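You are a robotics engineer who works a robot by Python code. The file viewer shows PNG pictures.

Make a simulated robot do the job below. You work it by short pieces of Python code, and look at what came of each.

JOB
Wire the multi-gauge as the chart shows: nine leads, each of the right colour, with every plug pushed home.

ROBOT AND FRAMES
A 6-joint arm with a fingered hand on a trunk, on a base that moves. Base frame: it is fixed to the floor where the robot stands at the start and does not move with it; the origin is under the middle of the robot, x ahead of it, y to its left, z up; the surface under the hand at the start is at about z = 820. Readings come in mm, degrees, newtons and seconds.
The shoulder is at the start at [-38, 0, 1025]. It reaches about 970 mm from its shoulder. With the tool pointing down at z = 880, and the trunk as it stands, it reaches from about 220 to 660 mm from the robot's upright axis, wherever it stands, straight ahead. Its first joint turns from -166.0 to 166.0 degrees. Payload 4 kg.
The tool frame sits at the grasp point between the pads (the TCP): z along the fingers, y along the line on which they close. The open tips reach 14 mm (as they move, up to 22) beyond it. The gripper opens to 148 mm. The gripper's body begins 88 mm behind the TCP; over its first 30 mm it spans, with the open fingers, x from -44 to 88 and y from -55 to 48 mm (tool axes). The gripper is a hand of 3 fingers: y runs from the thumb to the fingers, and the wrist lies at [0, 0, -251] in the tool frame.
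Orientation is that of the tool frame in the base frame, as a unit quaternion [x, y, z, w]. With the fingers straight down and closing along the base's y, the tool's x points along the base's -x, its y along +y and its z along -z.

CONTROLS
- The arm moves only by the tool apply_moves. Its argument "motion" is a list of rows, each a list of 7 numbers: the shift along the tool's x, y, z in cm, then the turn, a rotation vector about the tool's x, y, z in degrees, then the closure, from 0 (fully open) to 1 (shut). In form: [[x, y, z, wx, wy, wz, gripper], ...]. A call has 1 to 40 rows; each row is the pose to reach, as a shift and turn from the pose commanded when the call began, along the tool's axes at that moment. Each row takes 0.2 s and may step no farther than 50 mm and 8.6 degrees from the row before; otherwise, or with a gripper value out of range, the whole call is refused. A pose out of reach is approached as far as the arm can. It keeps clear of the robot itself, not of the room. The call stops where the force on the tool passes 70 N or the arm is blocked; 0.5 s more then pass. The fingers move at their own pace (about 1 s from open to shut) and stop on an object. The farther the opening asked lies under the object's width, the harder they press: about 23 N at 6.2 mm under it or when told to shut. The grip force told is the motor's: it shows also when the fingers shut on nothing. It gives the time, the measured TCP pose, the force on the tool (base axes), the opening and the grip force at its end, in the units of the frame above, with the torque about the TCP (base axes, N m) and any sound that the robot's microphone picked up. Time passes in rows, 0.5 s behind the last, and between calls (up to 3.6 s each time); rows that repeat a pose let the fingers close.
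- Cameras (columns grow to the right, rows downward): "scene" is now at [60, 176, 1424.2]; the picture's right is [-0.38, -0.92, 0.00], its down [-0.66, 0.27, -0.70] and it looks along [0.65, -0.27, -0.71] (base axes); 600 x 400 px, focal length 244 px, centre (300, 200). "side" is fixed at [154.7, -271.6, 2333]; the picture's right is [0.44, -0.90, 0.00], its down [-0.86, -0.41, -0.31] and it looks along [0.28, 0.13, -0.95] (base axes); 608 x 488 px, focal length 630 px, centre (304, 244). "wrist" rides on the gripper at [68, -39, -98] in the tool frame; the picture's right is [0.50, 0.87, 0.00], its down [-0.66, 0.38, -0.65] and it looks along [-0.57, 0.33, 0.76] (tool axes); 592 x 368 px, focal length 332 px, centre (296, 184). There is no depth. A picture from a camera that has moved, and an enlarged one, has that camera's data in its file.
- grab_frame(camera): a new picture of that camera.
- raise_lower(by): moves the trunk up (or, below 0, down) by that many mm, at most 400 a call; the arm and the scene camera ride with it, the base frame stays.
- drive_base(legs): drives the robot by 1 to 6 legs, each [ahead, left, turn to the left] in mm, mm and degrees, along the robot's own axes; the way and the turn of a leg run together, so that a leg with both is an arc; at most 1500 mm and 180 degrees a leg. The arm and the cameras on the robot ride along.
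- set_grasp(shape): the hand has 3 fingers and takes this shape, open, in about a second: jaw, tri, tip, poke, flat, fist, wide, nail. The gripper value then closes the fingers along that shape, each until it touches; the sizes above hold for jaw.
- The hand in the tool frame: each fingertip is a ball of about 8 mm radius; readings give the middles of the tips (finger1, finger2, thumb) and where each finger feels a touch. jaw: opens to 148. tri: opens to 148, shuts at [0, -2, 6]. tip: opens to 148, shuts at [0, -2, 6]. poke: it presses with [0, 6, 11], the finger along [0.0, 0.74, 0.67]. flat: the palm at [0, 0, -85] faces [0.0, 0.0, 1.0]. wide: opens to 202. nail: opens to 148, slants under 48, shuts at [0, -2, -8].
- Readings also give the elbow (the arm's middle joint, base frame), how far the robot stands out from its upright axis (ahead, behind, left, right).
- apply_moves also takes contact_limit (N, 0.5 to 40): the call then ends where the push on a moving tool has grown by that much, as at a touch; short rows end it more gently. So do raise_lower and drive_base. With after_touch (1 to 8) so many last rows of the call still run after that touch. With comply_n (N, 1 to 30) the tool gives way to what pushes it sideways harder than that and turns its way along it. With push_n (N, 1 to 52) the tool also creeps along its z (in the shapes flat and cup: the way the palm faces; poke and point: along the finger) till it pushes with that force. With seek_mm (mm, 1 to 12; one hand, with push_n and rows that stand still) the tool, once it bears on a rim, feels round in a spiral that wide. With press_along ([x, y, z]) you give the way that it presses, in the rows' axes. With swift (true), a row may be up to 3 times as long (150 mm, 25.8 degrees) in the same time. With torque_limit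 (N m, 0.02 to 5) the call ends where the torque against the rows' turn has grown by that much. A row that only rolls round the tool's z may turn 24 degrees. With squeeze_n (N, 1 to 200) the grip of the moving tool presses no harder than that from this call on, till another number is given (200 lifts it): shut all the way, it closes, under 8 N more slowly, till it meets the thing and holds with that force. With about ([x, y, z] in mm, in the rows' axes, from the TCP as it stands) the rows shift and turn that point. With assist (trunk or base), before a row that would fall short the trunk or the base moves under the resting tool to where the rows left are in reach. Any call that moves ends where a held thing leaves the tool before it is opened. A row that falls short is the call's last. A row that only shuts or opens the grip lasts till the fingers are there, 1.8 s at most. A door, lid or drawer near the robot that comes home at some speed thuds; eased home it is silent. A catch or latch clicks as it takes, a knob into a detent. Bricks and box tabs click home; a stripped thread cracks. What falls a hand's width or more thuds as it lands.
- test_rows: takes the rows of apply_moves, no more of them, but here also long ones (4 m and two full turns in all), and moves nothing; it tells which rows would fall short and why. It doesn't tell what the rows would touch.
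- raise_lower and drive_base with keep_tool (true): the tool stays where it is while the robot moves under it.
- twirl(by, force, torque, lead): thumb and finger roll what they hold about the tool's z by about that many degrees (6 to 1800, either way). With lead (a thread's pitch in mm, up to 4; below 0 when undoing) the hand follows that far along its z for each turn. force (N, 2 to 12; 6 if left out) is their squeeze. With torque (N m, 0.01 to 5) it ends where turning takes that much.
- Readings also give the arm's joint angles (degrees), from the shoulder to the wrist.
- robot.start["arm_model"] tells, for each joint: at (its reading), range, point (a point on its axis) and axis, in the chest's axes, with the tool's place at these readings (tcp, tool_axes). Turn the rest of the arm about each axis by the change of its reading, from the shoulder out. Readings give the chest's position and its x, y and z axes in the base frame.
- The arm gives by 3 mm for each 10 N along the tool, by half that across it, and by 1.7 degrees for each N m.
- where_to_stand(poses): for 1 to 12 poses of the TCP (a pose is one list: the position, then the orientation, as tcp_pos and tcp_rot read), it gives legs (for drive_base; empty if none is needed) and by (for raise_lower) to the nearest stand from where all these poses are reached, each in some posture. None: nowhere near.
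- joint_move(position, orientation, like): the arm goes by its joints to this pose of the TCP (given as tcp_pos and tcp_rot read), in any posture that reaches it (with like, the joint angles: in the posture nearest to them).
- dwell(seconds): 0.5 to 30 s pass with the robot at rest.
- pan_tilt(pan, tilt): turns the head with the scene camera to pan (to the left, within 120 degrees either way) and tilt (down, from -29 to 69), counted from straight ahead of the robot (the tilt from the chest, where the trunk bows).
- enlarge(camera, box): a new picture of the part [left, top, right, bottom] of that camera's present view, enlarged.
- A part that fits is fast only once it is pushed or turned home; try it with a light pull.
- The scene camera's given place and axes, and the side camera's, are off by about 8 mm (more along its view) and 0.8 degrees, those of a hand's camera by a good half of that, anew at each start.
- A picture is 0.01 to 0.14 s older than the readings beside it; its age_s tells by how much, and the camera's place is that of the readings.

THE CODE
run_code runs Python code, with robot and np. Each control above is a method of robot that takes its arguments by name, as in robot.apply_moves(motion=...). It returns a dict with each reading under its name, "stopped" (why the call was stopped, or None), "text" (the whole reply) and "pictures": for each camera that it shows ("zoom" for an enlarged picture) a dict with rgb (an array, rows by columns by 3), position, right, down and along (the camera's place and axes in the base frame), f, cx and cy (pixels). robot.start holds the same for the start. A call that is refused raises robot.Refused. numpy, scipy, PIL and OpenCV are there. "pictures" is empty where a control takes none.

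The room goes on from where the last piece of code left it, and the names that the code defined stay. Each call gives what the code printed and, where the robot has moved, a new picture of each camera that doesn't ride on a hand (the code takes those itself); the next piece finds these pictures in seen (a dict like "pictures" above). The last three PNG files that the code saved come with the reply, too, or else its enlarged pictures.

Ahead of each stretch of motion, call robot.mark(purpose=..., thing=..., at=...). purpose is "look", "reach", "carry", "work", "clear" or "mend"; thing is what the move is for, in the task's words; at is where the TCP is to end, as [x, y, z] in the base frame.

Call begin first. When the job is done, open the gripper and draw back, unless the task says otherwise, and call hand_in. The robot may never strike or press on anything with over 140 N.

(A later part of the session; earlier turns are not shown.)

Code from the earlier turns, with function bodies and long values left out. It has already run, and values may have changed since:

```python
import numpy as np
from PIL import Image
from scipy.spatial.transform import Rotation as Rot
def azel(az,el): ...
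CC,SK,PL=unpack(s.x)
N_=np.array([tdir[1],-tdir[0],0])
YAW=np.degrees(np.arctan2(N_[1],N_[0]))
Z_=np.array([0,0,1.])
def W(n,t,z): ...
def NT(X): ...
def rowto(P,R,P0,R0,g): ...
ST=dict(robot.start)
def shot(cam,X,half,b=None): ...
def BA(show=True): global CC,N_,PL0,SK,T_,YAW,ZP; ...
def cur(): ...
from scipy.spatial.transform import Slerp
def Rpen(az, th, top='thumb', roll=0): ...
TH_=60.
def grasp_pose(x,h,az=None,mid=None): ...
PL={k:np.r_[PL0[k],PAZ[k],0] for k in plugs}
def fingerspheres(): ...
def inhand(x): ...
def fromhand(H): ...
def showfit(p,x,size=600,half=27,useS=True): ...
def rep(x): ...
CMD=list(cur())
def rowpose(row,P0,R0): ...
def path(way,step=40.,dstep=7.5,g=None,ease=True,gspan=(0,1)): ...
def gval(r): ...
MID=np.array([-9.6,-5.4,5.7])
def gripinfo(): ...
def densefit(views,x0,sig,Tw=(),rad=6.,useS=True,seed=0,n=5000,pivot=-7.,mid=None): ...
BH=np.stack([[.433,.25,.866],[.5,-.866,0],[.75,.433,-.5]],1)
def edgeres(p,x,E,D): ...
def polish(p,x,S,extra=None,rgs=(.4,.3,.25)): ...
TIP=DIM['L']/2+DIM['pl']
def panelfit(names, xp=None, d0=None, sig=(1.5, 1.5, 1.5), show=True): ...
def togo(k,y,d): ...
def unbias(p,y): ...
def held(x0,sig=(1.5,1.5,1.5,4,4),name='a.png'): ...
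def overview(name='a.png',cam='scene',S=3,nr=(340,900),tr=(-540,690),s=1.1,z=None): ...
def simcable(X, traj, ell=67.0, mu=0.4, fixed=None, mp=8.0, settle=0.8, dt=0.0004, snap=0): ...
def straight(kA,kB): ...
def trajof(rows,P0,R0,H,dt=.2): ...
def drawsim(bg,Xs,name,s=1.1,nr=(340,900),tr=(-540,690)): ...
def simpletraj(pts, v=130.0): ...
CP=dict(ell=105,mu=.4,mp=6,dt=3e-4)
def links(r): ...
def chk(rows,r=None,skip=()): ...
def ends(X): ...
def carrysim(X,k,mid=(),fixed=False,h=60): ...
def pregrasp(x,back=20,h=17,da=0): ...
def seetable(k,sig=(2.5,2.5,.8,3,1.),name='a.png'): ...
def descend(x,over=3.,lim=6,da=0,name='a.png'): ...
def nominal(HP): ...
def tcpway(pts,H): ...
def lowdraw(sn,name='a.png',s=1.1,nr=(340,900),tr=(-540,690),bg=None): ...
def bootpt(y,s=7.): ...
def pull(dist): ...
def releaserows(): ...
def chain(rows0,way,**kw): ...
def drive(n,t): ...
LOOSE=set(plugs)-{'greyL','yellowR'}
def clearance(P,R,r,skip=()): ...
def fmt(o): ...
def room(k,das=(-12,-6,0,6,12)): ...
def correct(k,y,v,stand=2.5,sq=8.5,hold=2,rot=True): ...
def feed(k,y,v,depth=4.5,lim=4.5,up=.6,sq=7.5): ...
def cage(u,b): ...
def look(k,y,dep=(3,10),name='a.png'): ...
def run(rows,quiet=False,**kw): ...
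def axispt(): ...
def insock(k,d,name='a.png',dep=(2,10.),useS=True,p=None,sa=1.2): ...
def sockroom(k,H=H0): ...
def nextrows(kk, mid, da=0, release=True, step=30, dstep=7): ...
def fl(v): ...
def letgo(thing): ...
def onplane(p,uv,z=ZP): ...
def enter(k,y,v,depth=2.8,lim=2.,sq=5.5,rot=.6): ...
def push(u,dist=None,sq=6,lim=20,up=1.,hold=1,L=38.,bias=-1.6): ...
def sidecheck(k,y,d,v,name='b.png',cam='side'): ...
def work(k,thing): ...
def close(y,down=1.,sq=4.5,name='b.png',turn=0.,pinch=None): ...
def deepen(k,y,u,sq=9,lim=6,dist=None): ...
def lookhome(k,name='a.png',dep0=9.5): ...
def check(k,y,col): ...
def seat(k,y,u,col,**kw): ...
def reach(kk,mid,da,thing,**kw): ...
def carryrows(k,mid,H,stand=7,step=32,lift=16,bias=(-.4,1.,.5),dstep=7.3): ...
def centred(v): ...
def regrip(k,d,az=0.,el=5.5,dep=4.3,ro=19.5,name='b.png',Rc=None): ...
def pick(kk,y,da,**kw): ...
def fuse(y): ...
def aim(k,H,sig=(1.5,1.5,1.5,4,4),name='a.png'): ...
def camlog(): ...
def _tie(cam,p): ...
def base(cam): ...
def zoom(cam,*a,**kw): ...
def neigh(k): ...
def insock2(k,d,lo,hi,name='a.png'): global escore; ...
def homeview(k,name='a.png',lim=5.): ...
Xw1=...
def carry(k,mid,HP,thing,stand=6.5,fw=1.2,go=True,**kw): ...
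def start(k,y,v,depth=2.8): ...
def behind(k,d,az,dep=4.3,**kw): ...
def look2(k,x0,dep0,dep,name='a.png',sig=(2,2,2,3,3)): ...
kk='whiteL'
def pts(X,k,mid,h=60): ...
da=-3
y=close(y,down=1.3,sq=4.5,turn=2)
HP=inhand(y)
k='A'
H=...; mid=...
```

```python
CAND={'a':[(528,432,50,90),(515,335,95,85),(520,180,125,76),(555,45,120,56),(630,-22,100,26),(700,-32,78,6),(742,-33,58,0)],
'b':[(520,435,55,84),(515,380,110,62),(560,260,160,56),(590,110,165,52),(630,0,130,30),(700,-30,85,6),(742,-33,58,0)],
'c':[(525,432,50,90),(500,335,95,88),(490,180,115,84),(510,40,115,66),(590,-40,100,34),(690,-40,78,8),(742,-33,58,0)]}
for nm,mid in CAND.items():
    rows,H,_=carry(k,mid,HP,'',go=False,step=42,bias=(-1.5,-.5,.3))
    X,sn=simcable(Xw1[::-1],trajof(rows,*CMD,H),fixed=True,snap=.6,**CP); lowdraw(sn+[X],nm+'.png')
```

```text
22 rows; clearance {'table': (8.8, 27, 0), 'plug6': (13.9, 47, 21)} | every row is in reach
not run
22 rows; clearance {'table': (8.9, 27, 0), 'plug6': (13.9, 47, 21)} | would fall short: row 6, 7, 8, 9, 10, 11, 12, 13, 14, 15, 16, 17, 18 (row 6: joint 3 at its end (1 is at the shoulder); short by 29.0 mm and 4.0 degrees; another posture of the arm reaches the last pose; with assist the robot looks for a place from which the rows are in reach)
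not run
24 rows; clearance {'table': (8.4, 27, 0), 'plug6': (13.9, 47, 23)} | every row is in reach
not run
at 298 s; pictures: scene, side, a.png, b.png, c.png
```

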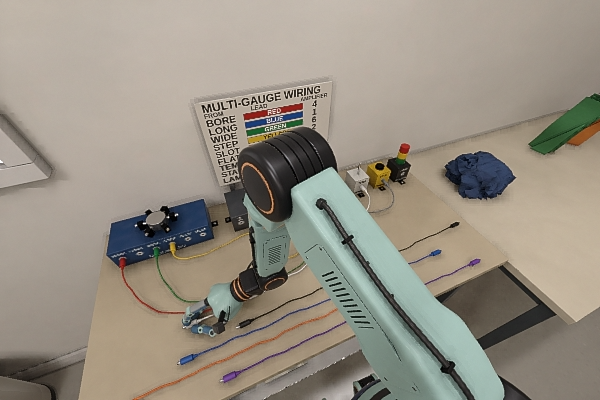

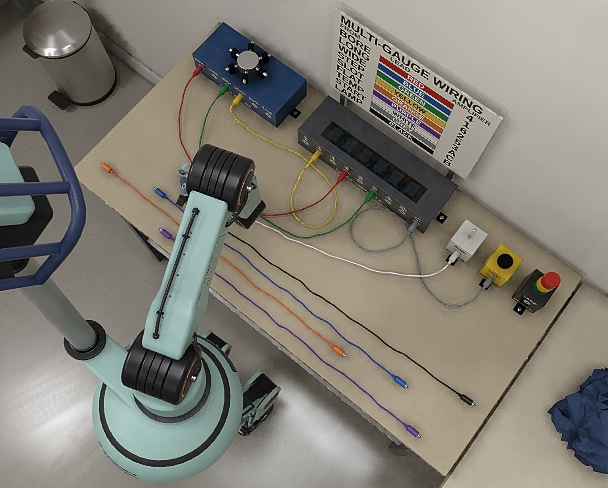

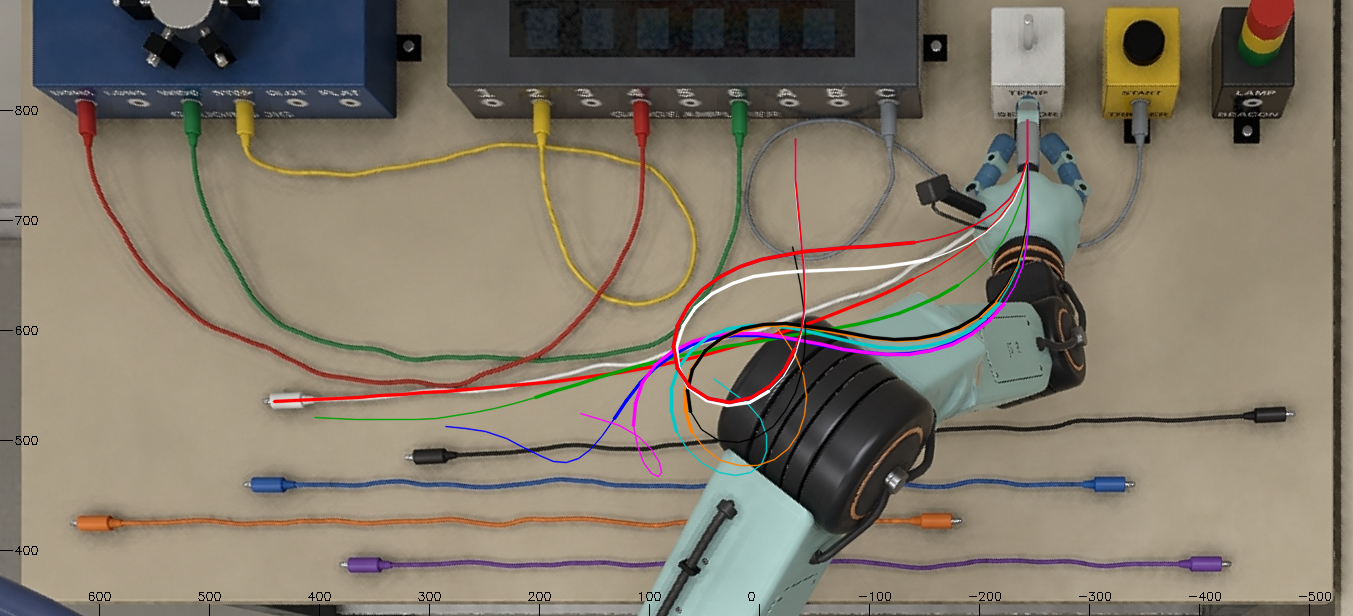

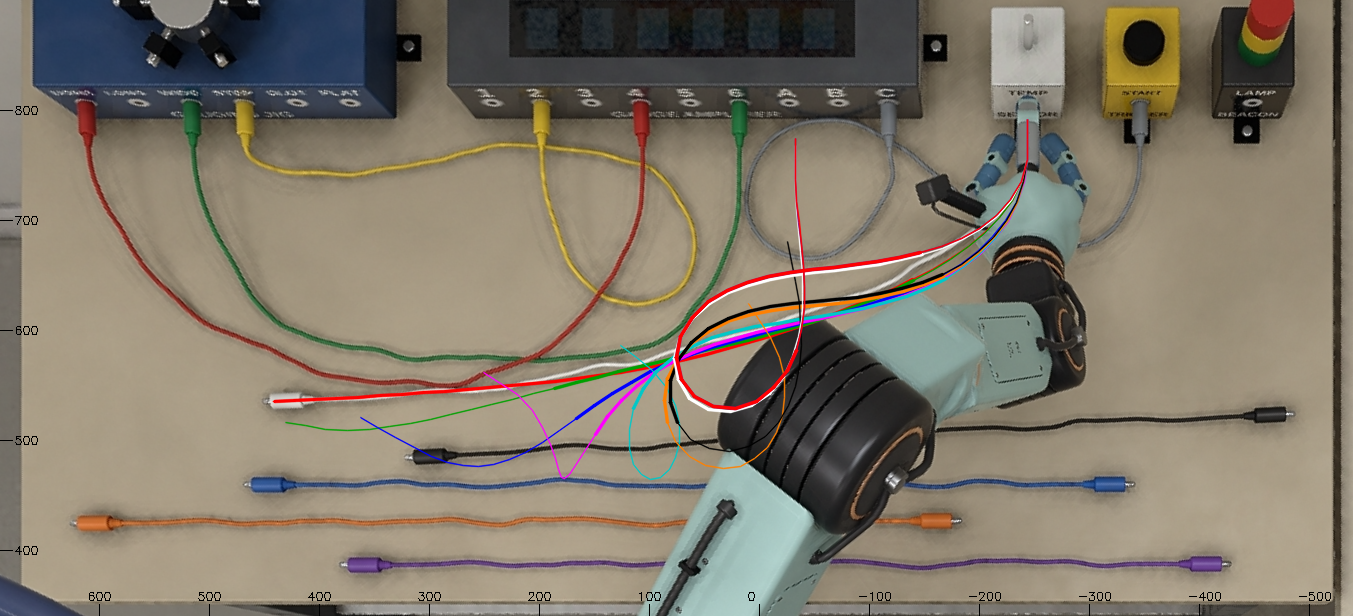

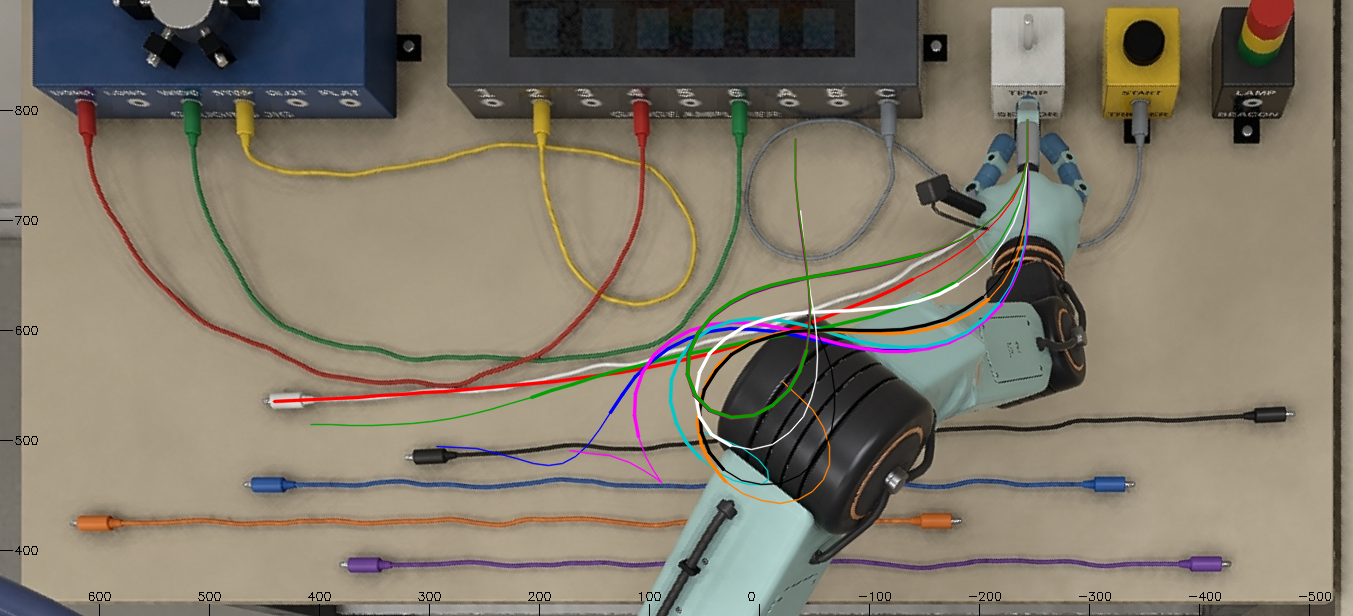

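```python
y,d,v=carry(k,CAND['a'],HP,'white lead, left plug to socket A',step=42,bias=(-1.5,-.5,.3))
```

```text
22 rows; clearance {'table': (8.8, 27, 0), 'plug6': (13.9, 47, 21)} | every row is in reach
t 303.1 ntz [756.18 -31.79 873.3 ] err [ 2.44 -0.28  0.83] [0.02 0.03 0.3 ] F [ 0.96  0.73 -0.6 ] gap 14.0 gf 3.1 stop   
 tips(fw,left,up) [[7.1, 0.7, 6.3], [1.0, -12.3, -7.2], [0.8, 11.9, -8.0]] sep 24.2 touch [None, [1.5, -7.2, -9.4], [1.2, 6.8, -9.7]] gf 3.1
 plug c [763.76 -34.32 862.43] az -1.8 el 1.8 tip [786.63 -35.04 863.16] sc 69.5 res 0.053 182 in hand [  8.03  -2.05 -10.64] [1.72 3.48]
 panel shift [ 0.28 -0.26  0.11] sd [0.31 0.23 0.33] {'A': [(86, 90, 0.01), (80, 84, -0.0)], 'B': [(0, 0, None), (0, 0, None)]}
 fingers say [1.2 1.3] shift along sight -1.4
 to go [ 6.16  1.82 -2.03]
 side: sock 0.93 plug 80.4 218 v [ 7.56  0.3  -1.5 ] joint [ 7.74  0.68 -3.46] misfit [ 0.52 -0.14  0.19]
at 303 s; pictures: scene, side, a.png, b.png
```

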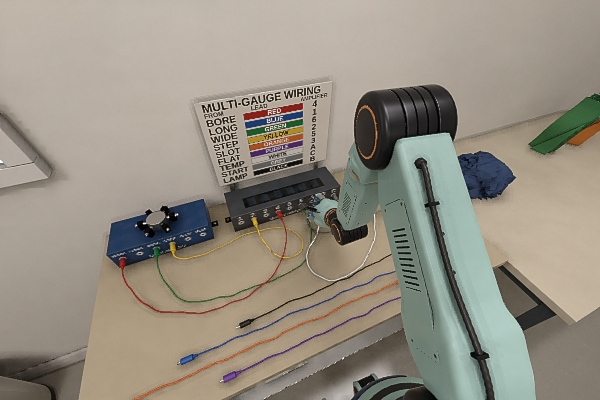

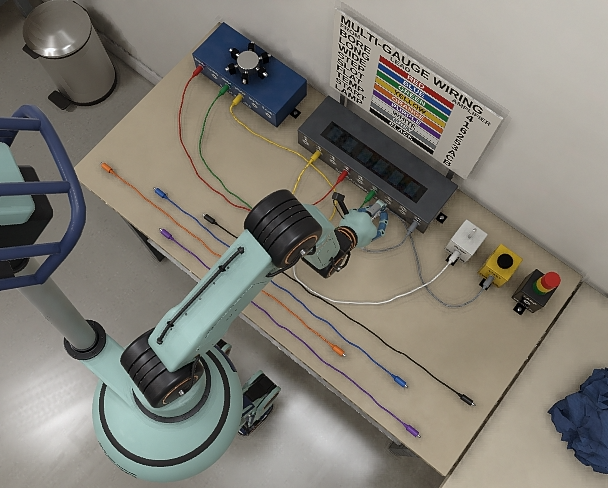

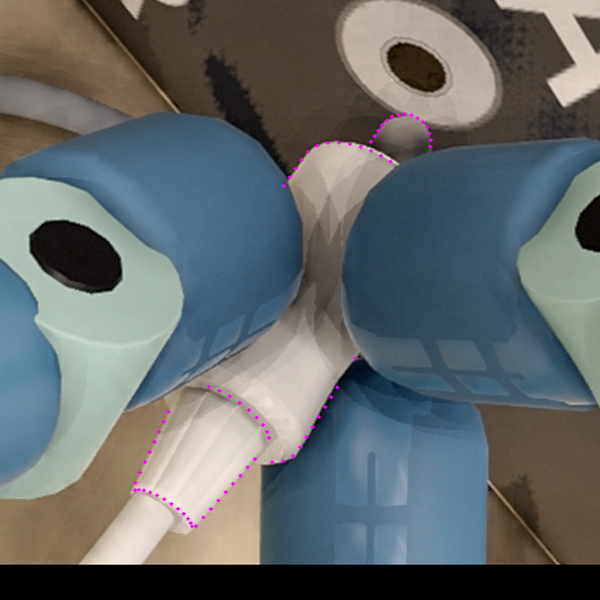

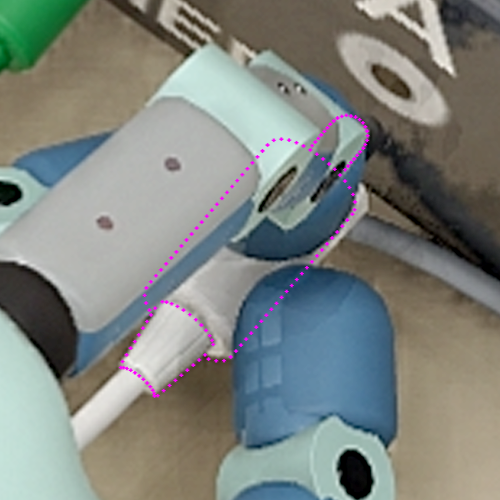

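```python
work(k,'white lead, push plug into socket A'); y,u,d,v=enter(k,y,np.array([6.1,1.85,-1.9]),depth=2.0,lim=1.5,sq=4.5); print(centred(v))
```

```text
t 304.5 ntz [762.08 -30.65 869.5 ] err [ 0.24 -0.99 -1.07] [-0.02 -0.02  0.15] F [-0.65  0.16 -0.2 ] gap 14.0 gf 2.7 stop   
 tips(fw,left,up) [[8.0, 0.4, 6.7], [1.0, -12.3, -7.2], [0.8, 11.9, -8.0]] sep 24.2 touch [None, [2.7, -6.8, -10.1], [1.6, 6.2, -10.2]] gf 2.7
 plug c [769.64 -32.07 858.79] az -1.8 el 6.6 tip [792.38 -32.8  861.41] sc 74.2 res 0.064 193 in hand [  7.94  -0.92 -10.49] [1.81 8.16]
 panel shift [-0.29 -0.34 -0.19] sd [0.45 0.35 0.49] {'A': [(49, 54, 0.01), (51, 53, 0.01)], 'B': [(0, 0, None), (0, 0, None)]}
 to go [-0.81  0.23  0.36]
 in socket A: depth 0.9 az -1.4 el 7.4 (touch [-3.1  5.2]) off [ 0.1  -0.02] score 59/90 in hand [  8.04  -0.77 -10.36]
(np.float64(0.494412468845461), 0.04020462234790023, -0.5335150575434349)
at 304 s; pictures: scene, side, b.png, a.png
```

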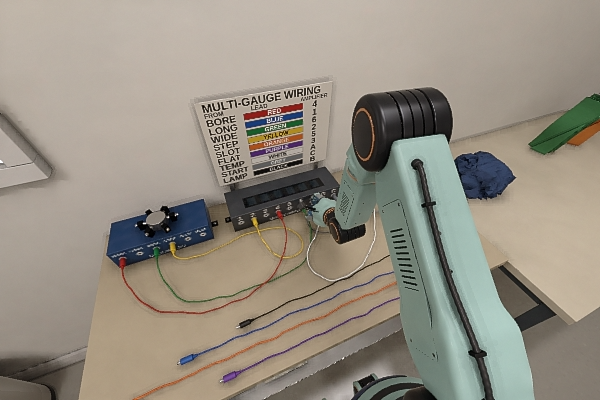

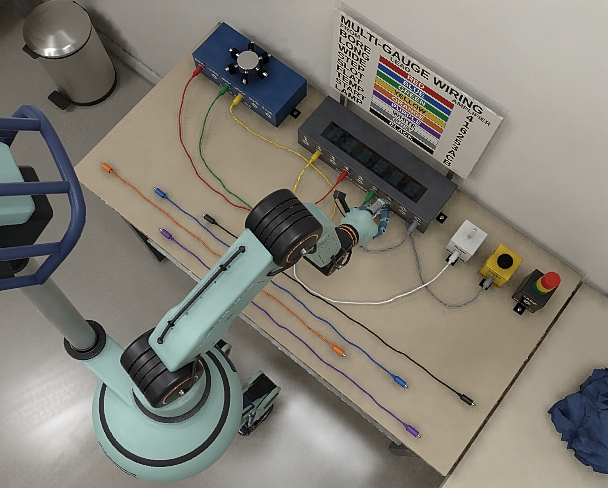

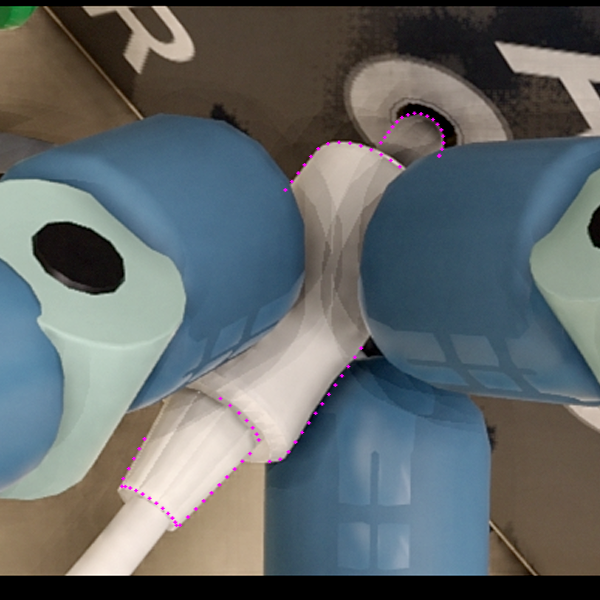

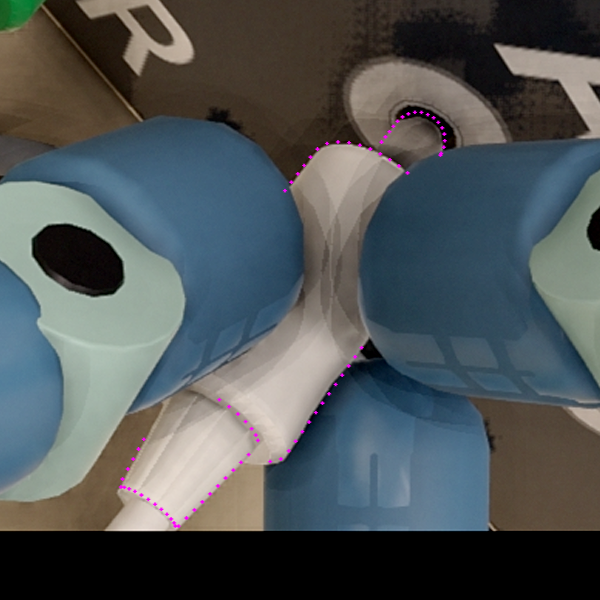

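```python
P,R=CMD
rows=[rowto(P+W(s,-.3*min(1,s/2),.5*min(1,s/2)),R,P,R,1.) for s in(.5,1.9,3.7,5.5,6.8)]
r=run(rows,squeeze_n=8.2,contact_limit=6); gripinfo(); y,u,d,b=look2(k,fromhand(inhand(y)) if False else np.r_[y[:3]+N_*3,y[3],3.],3.8,(1,7))
```

```text
t 306.1 ntz [771.31 -29.78 872.1 ] err [0. 0. 0.] [0. 0. 0.] F [ 0.17  0.14 -0.5 ] gap 9.5 gf 5.3 stop stopped in row 5: the held thing left the tool; the commanded pose is   
 tips(fw,left,up) [[7.2, 0.3, 5.7], [1.4, -7.0, -6.2], [1.1, 7.7, -6.2]] sep 14.7 touch [] gf 5.3
 plug c [774.06 -26.81 856.06] az -2.4 el 5.9 tip [796.82 -27.77 858.39] sc 20.9 res 0.118 111 in hand [  3.01   3.18 -15.96] [1.14 7.45]
 panel shift [ 0.8   3.98 -1.74] sd [0.2  0.22 0.26] {'A': [(10, 23, 0.03), (10, 29, -0.02)], 'B': [(7, 29, 0.18), (4, 16, -0.03)]}
 in socket A: depth 4.9 az -6.9 el 10.6 (touch [0. 2.]) off [-0.07  0.04] score 10/25 in hand [  3.99   3.85 -15.05]
 boot in hand [-16.     5.02 -19.4 ]
at 307 s; pictures: scene, side, a.png
```

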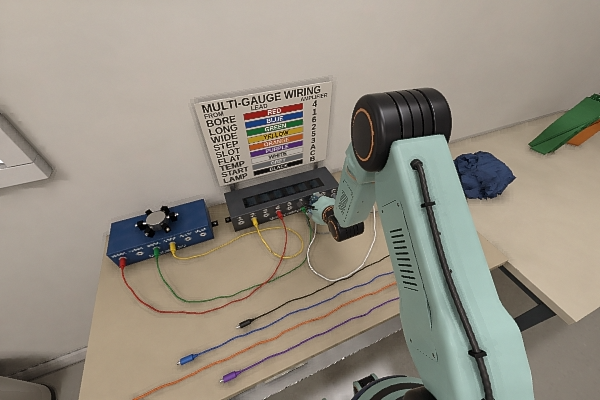

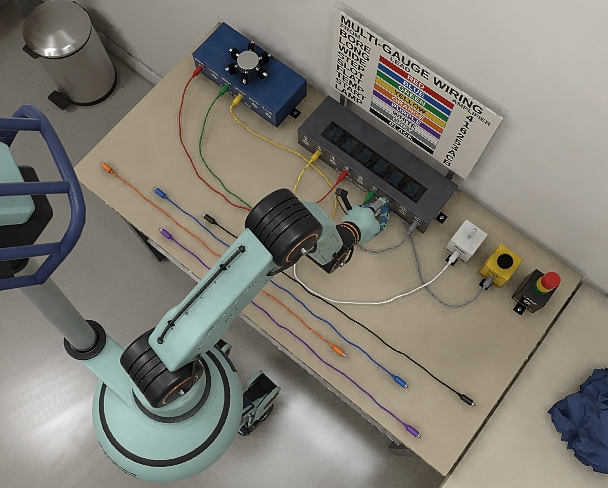

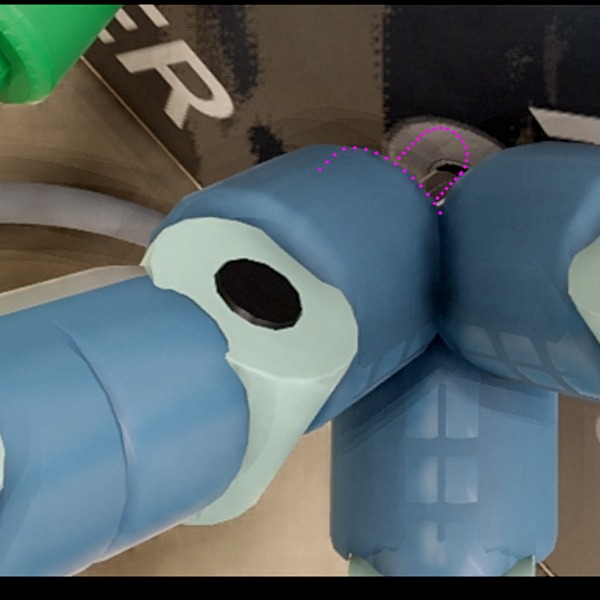

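```python
Image.fromarray(base('wrist')['rgb']).resize((1184,736),Image.LANCZOS).save('a.png')
Image.fromarray(shot('side',SK['A']-N_*25-Z_*20,50)['rgb']).save('b.png'); Image.fromarray(shot('scene',SK['A']-N_*25-Z_*20,50)['rgb']).save('c.png')
```

```text
at 307 s; pictures: a.png, b.png, c.png
```

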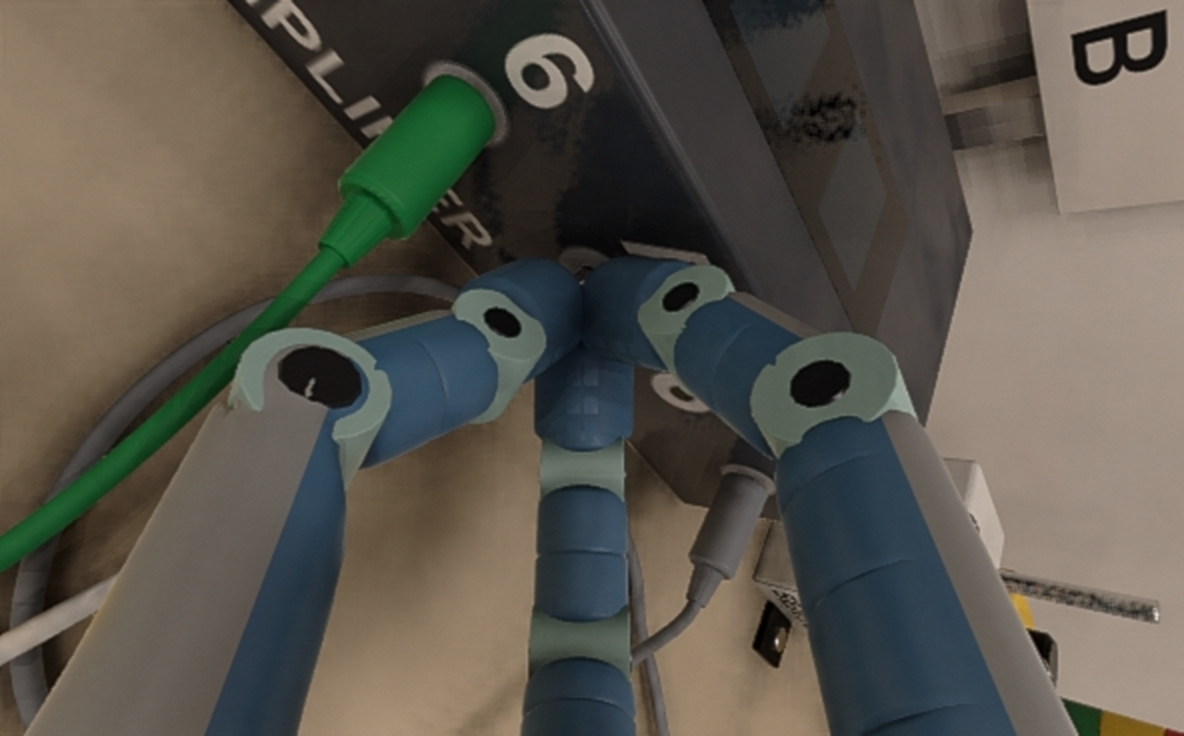

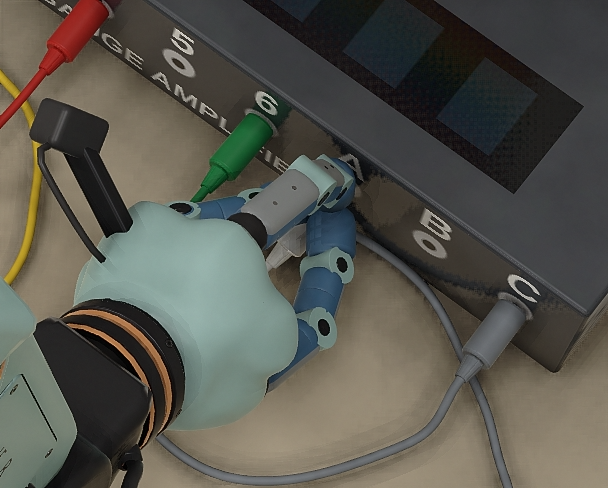

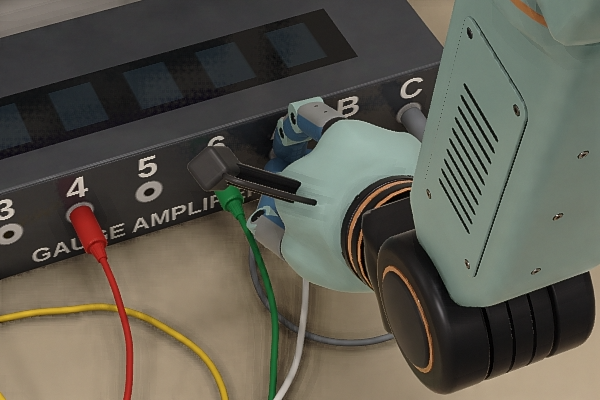

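```python
kk='whiteL'; LOOSE.add(kk); g=np.r_[W(762,-33,ZP),YAW-3,0.]; PL[kk]=g
p=shot('side',g[:3],30); x,sc,q=densefit([p],g,(6,6,.5,8,.5),useS=False,pivot=-15); print(rep(x),sc); Image.fromarray(showfit(p,x,400,35,False)).save('c.png')
P,R=CMD; Pg=W(738,-36,861); Rg=Rpen(YAW,TH_,'f1')
rows=path([(P+W(-12,-1,0),R),(Pg,Rg)],step=12,g=gval(21.5),gspan=(.25,.8)); chk(rows)
robot.mark(purpose='mend',thing='white lead, left plug (slipped out of the fingers)',at=fl(grasp_pose(g,0,mid=MID)[0]))
r=run(rows); Image.fromarray(base('wrist')['rgb']).resize((1184,736),Image.LANCZOS).save('a.png'); Image.fromarray(shot('side',g[:3],50)['rgb']).save('b.png')
```

```text
c [779.82 -26.68 828.69] az -4.1 el 0.1 tip [802.66 -28.33 828.73] 78.9
6 rows; clearance {'amp': (3.3, 0, 0), 'plug6': (4.9, 50, 0), 'table': (17.6, 21, 5)} | every row is in reach
t 308.6 ntz [735.52 -37.   860.5 ] err [-2.48 -1.   -0.5 ] [ 0.08 -0.19 -0.13] F [-0.65  0.16 -0.1 ] gap 28.3 gf 0.1 stop
at 309 s; pictures: scene, side, c.png, a.png, b.png
```

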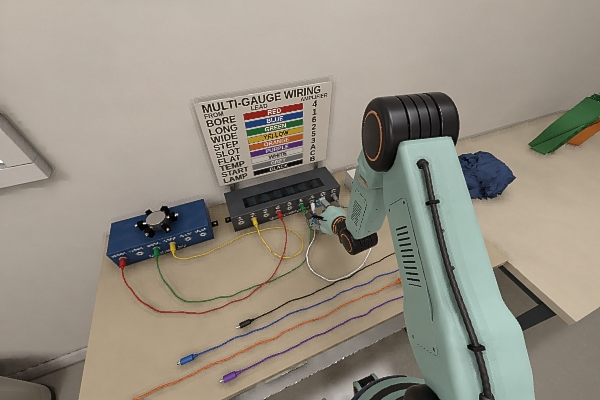

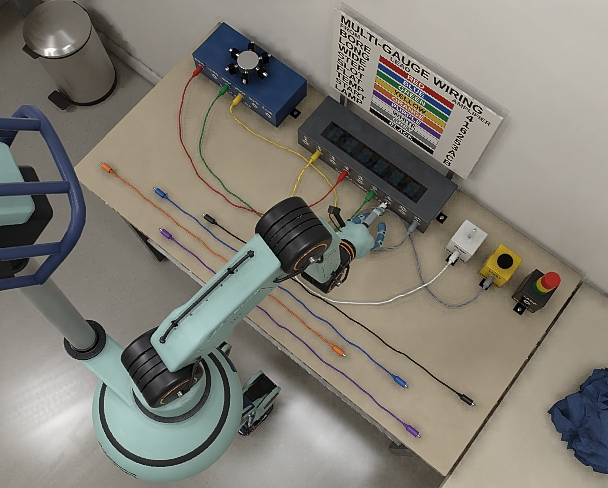

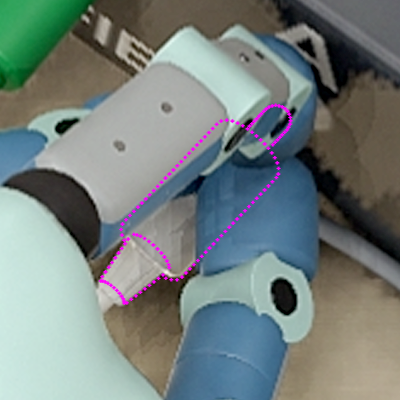

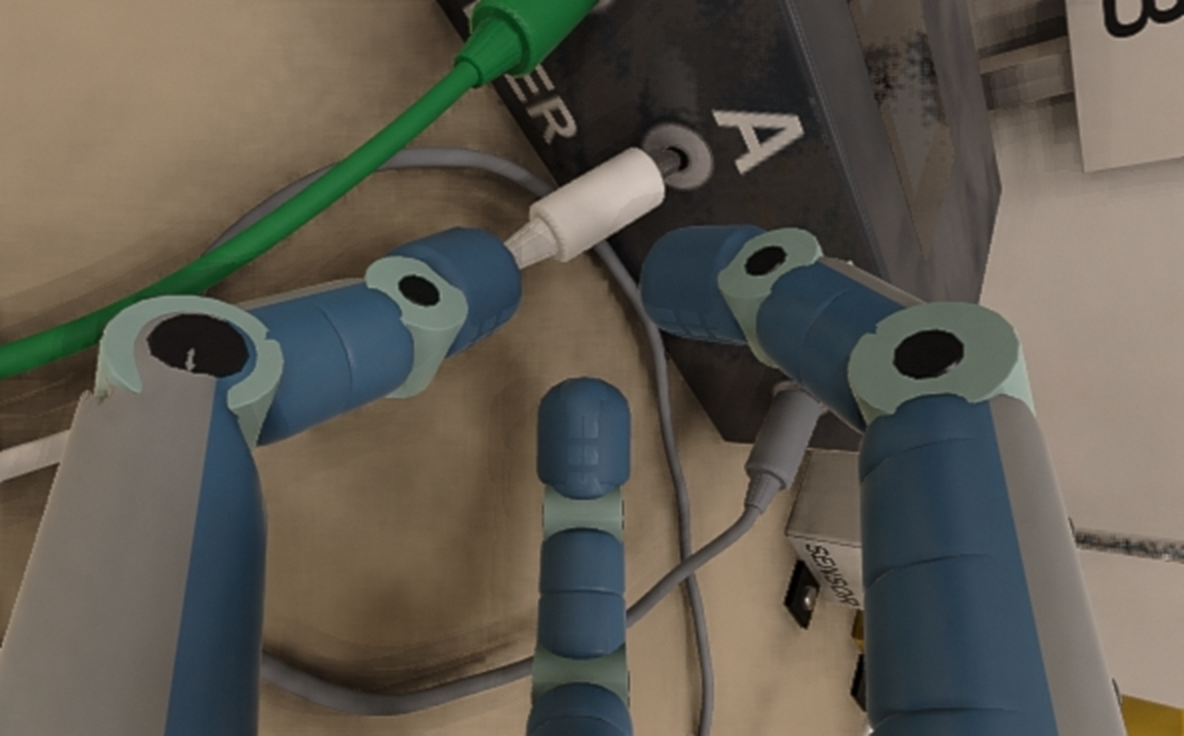

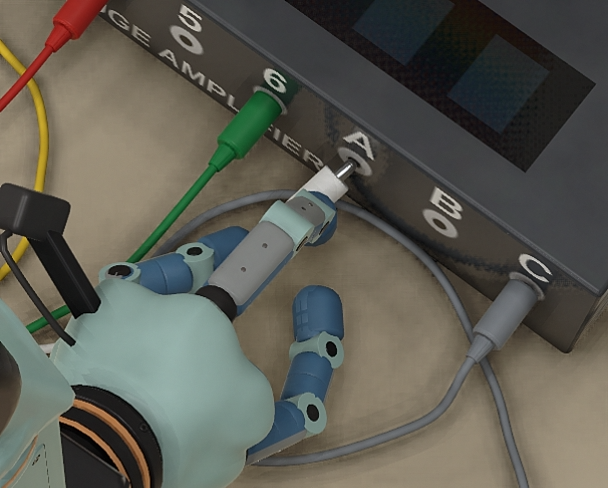

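```python
d=panelfit(['A'],None,d0=np.array([-1.5,-1.,0.])); d=panelfit(['A','B'],None,d0=d)
a=azel(YAW-4,20); x0=np.r_[SK[k]+W(*d)+a*(1.5-TIP),YAW-4,20.]
pw=shot('wrist',x0[:3],30); xs,sc,q=densefit([pw],x0,(1.5,1.5,1.5,6,8),pivot=TIP); y,m,n,sdv=polish(pw,xs,fingerspheres()); Image.fromarray(showfit(pw,y,600,32)).save('a.png'); y=unbias(pw,y)
print(rep(y),sc,m,n); v=togo(k,y,d); print(centred(v)); b=cur()[1].T@(bootpt(y)-cur()[0])@BH; print('boot in hand',b,NT(bootpt(y)))
sidecheck(k,y,d,v); Image.fromarray(shot('scene',SK['A']-N_*25-Z_*10,40)['rgb']).save('c.png')
```

```text
panel shift [-1.16 -0.29 -0.01] sd [0.46 0.24 0.31] {'A': [(54, 59, 0.01), (70, 73, 0.01)]}
 panel shift [-1.21 -0.27  0.02] sd [0.46 0.24 0.31] {'A': [(54, 59, 0.04), (70, 73, 0.01)], 'B': [(0, 0, None), (0, 0, None)]}
c [771.05 -28.14 852.34] az -12.6 el 23.9 tip [791.48 -32.73 861.61] 158.0 0.033 343
 to go [-0.83  0.23  0.37]
(np.float64(0.3231641375853608), 0.045529872375782404, -0.6633877727618076)
boot in hand [ 17.15  12.98 -16.52] [752.76 -24.04 844.05]
 side: sock 0.74 plug 85.7 213 v [-0.62  0.17  0.49] joint [-0.63  0.15  0.26] misfit [0.09 0.05 0.04]
at 309 s; pictures: a.png, b.png, c.png
```

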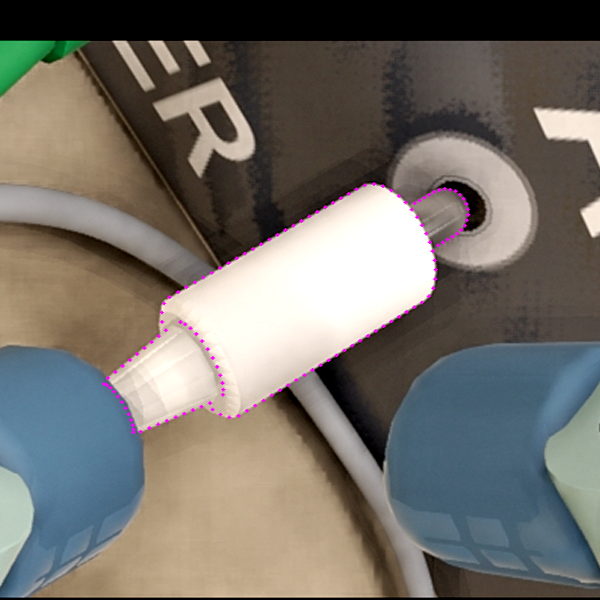

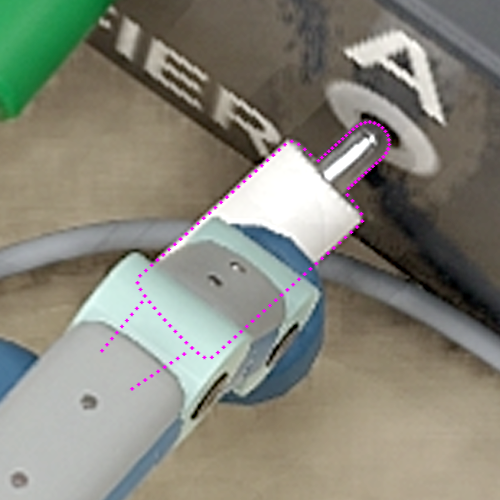

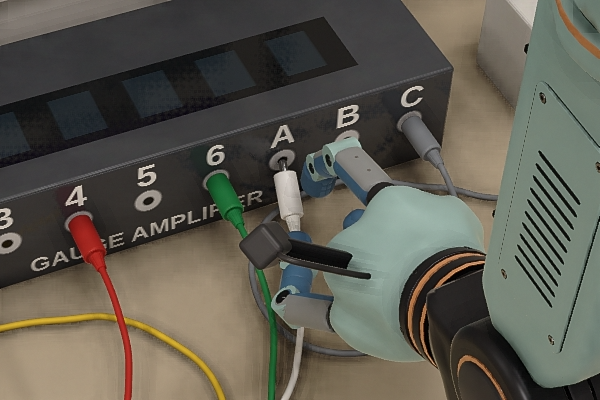

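```python
def tipsat(r): return np.array([[r*np.cos(np.radians(a)),r*np.sin(np.radians(a)),6.] for a in(30,150,-90)])
def plugclear(P,R,r,y):
    a=azel(*y[3:]); Q=np.array([np.r_[y[:3]+a*s,rr] for s,rr in[(s,7.) for s in np.arange(-9,10,3.)]+[(-16,4.2),(-20,3.5),(-23,3),(-28,2.2),(-34,2.2),(-40,2.2),(-46,2.2)]])
    out=[]
    for t in tipsat(r):
        X=P+R@t; e=X-y[:3]; s=e@a; rad=np.linalg.norm(e-a*s); body=np.hypot(max(0,abs(s)-13.5),max(0,rad-7))-8
        out.append((round(float(body),1),round(float((np.linalg.norm(Q[7:,:3]-X,axis=1)-Q[7:,3]).min()-8),1)))
    return out
a=azel(*y[3:]); Q=y[:3]-a*34.5; print(NT(Q))
for th in(66,70,74):
    Rq=Rpen(YAW-4,th,'f1'); mid_=tipsat(10.5)[1:].mean(0); Pq=Q-Rq@mid_-Z_*.3
    print(th,NT(Pq),fmt(clearance(Pq,Rq,17.5)),[plugclear(Pq,Rq,r_,y) for r_ in(19,16,13,10.5)])
print('now',plugclear(*cur(),21.5,y))
```

```text
[740.26 -21.23 838.39]
66 [736.93 -21.   845.32] {'table': (1.7, 27), 'whiteL': (-1.7, 21)} [[(1.7, 3.9), (16.2, 6.9), (20.1, 5.9)], [(0.9, 2.2), (14.4, 4.0), (17.9, 3.5)], [(1.2, 0.6), (13.0, 1.2), (15.9, 1.2)], [(2.1, -0.7), (12.0, -1.2), (14.5, -1.0)]]
70 [736.43 -20.96 845.07] {'table': (0.3, 27), 'whiteL': (-1.9, 21)} [[(3.2, 5.2), (16.0, 6.9), (19.9, 6.0)], [(2.4, 3.4), (14.3, 4.0), (17.8, 3.5)], [(2.4, 1.6), (12.9, 1.1), (15.9, 1.3)], [(3.1, 0.2), (12.0, -1.2), (14.5, -1.0)]]
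74 [735.95 -20.93 844.79] {'table': (-1.2, 35), 'whiteL': (-2.2, 21)} [[(4.7, 6.5), (15.8, 6.9), (19.7, 6.1)], [(3.8, 4.6), (14.2, 4.0), (17.7, 3.6)], [(3.7, 2.6), (12.8, 1.1), (15.8, 1.3)], [(4.1, 1.0), (12.0, -1.2), (14.5, -1.0)]]
now [(16.6, 20.9), (24.0, 24.8), (14.3, 1.2)]
at 309 s; pictures: none, as the robot has not moved
```

```python
P,R=CMD; err=cur()[0]-P; Q=y[:3]-a*33.; Rq=Rpen(YAW-4,68,'f1'); Pq=Q-Rq@tipsat(10.5)[1:].mean(0)-err*.6
Rm=Slerp([0,1],Rot.from_matrix([R,Rq]))
P2=Pq+Z_*3.5; D=NT(P2-P); print(D)
rows=[rowto(P+W(*s),Rm(f).as_matrix(),P,R,gval(rr)) for s,f,rr in(((0,3,2),.15,21),((0,10,1.5),.5,19.5),((D[0]*.6,D[1],D[2]*.3),.85,18),((D[0],D[1],D[2]*.8),1,17.5),(D,1,17.5))]
for row in rows: Pp,Rr=rowpose(row,P,R); print(plugclear(Pp+err*.6,Rr,8+74.1*(1-row[6]),y))
r=run(rows); gripinfo()
y=held(y,(2,2,2,5,5),'a.png'); d=panelfit(['A'],y,d0=d); v=togo(k,y,d); a=azel(*y[3:]); Q=y[:3]-a*33; print('Q in hand',cur()[1].T@(Q-cur()[0])@BH)
Image.fromarray(base('wrist')['rgb']).resize((1184,736),Image.LANCZOS).save('b.png')
```

```text
[  1.5   15.32 -11.09]
[(17.2, 21.7), (20.5, 21.4), (13.4, 3.7)]
[(16.1, 19.7), (14.9, 14.3), (14.4, 6.8)]
[(11.5, 14.5), (11.1, 7.1), (15.2, 7.3)]
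[(6.2, 9.0), (11.5, 5.4), (15.3, 5.1)]
[(4.3, 6.9), (12.2, 5.1), (16.0, 4.8)]
t 310.1 ntz [735.79 -21.05 849.  ] err [-3.71 -0.37 -0.91] [-0.09  0.3   0.01] F [0.1  0.02 1.  ] gap 20.9 gf 0.1 stop   
 tips(fw,left,up) [[10.7, -0.4, 9.9], [0.8, -10.4, -7.5], [0.1, 13.0, -8.6]] sep 23.4 touch [] gf 0.1
 plug c [770.25 -26.02 852.05] az -15.4 el 23.3 tip [790.52 -31.61 861.12] sc 109.5 res 0.025 247 in hand [34.82 -2.57 -1.64] [-10.48  15.55]
 panel shift [-1.61  0.7  -0.77] sd [0.52 0.34 0.26] {'A': [(49, 53, 0.01), (62, 66, 0.01)]}
 to go [-0.27  0.07  0.06]
Q in hand [  3.64   3.47 -10.6 ]
at 310 s; pictures: scene, side, a.png, b.png
```

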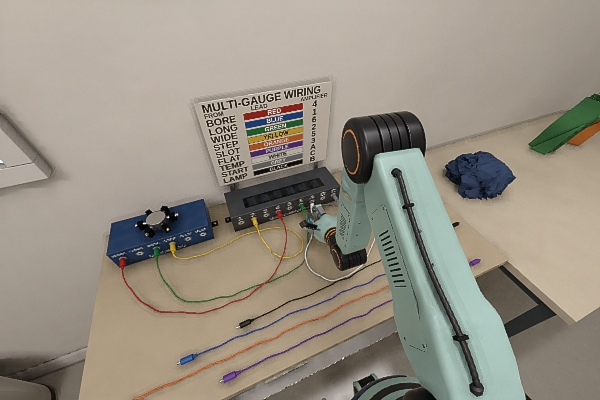

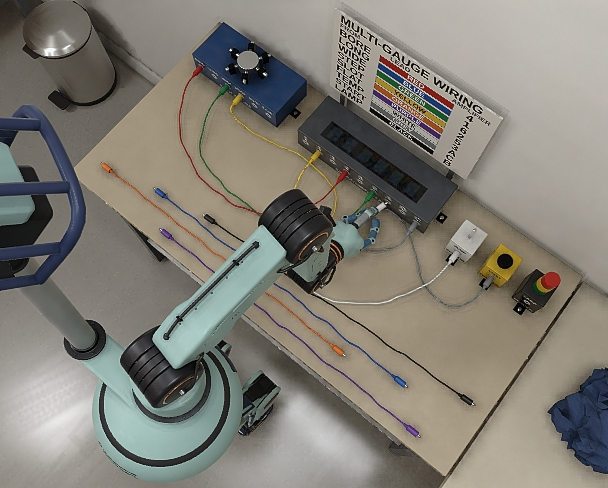

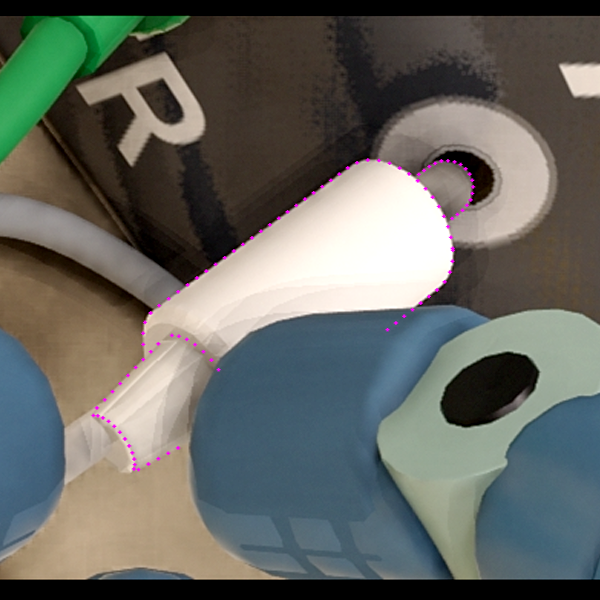

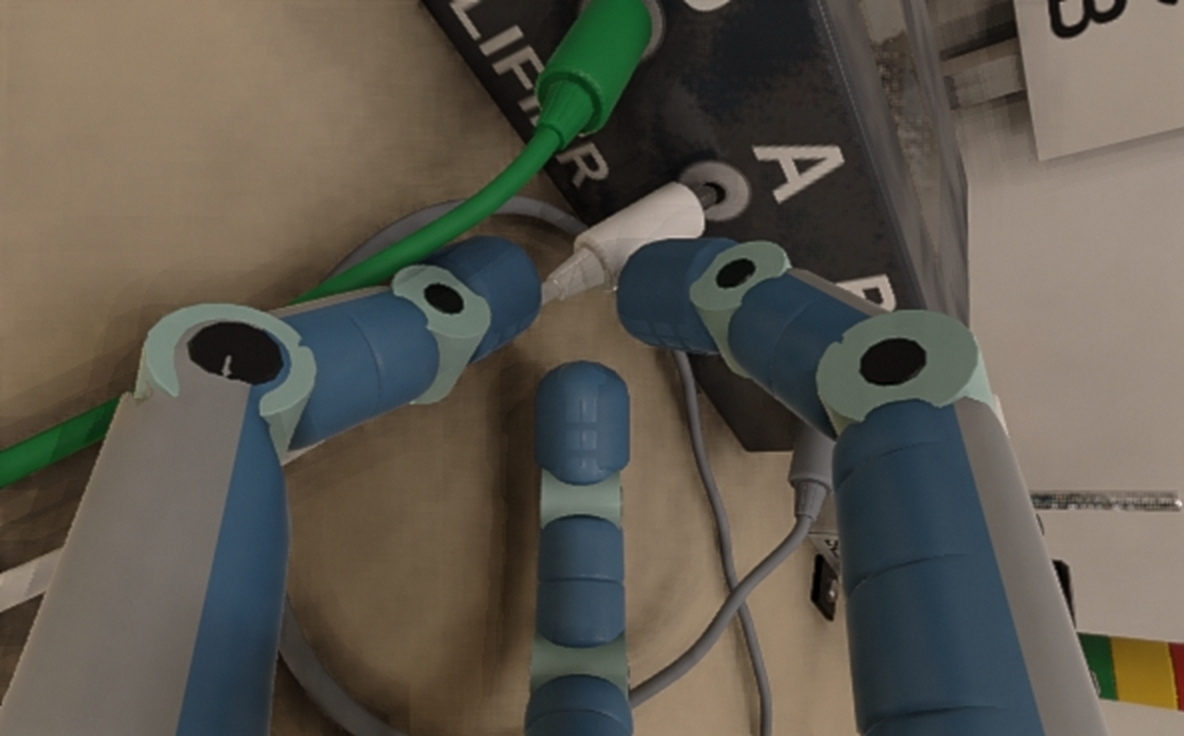

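```python
print(ST['text'][:420])
P,R=CMD; Pm,Rr=cur(); e=Q-(Pm+Rr@tipsat(10.5)[1:].mean(0))+Rr@BH[:,1]*.6-Z_*.3; print(NT(e))
rows=[rowto(P+e*.7,R,P,R,gval(17.5)),rowto(P+e+N_*.2,R,P,R,gval(14.5)),rowto(P+e+N_*.5,R,P,R,1.),rowto(P+e+N_*.5,R,P,R,1.)]
r=run(rows,squeeze_n=4.5); gripinfo()
y=held(y,(2,2,2,5,5),'a.png'); d=panelfit(['A'],y,d0=d); v=togo(k,y,d); a=azel(*y[3:]); Q=y[:3]-a*33; print('Q in hand',cur()[1].T@(Q-cur()[0])@BH)
Image.fromarray(base('wrist')['rgb']).resize((1184,736),Image.LANCZOS).save('b.png')
```

```text
time_s: 310.1
tcp_pos: [712.8, -183.7, 849.0]
tcp_rot: [0.825, 0.096, 0.511, 0.222]
wrist_force: [0.1, 0.0, 1.0]
moment: [0.03, 0.03, -0.03]
finger_gap: 20.9
gripper_force: 0.1
shape: jaw
fingertips: [[11.9, 7.3, 4.3], [-10.5, 6.0, 4.4], [0.1, -14.9, 4.4]]
joint angles: [11.0, 50.5, 0.0, 124.5, -7.4, -70.2, 61.2]
elbow: [473.0, -101.5, 1293.4]
joints allow a turn about the tool's z of: [110.0, -230.0]
trunk travel le
[ 1.75  3.95 -3.19]
t 312.2 ntz [738.4  -17.17 847.2 ] err [-3.35 -0.44  0.48] [-0.06  0.38 -0.11] F [-1.04  0.07 -0.2 ] gap 0.0 gf 4.4 stop   
 tips(fw,left,up) [[10.2, -0.1, 0.8], [4.7, -6.8, -8.9], [4.1, 7.3, -8.5]] sep 14.1 touch [] gf 4.4
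 plug c [773.43 -25.4  852.13] az -18.9 el 25.3 tip [793.02 -32.11 861.9 ] sc 86.9 res 0.026 185 in hand [35.87 -5.7   0.16] [-13.29  17.56]
 panel shift [-0.65  0.42  0.22] sd [0.53 0.38 0.25] {'A': [(40, 42, 0.01), (61, 63, 0.01)]}
 to go [-1.81  0.3   0.28]
Q in hand [ 5.41  1.95 -9.96]
at 312 s; pictures: scene, side, a.png, b.png
```

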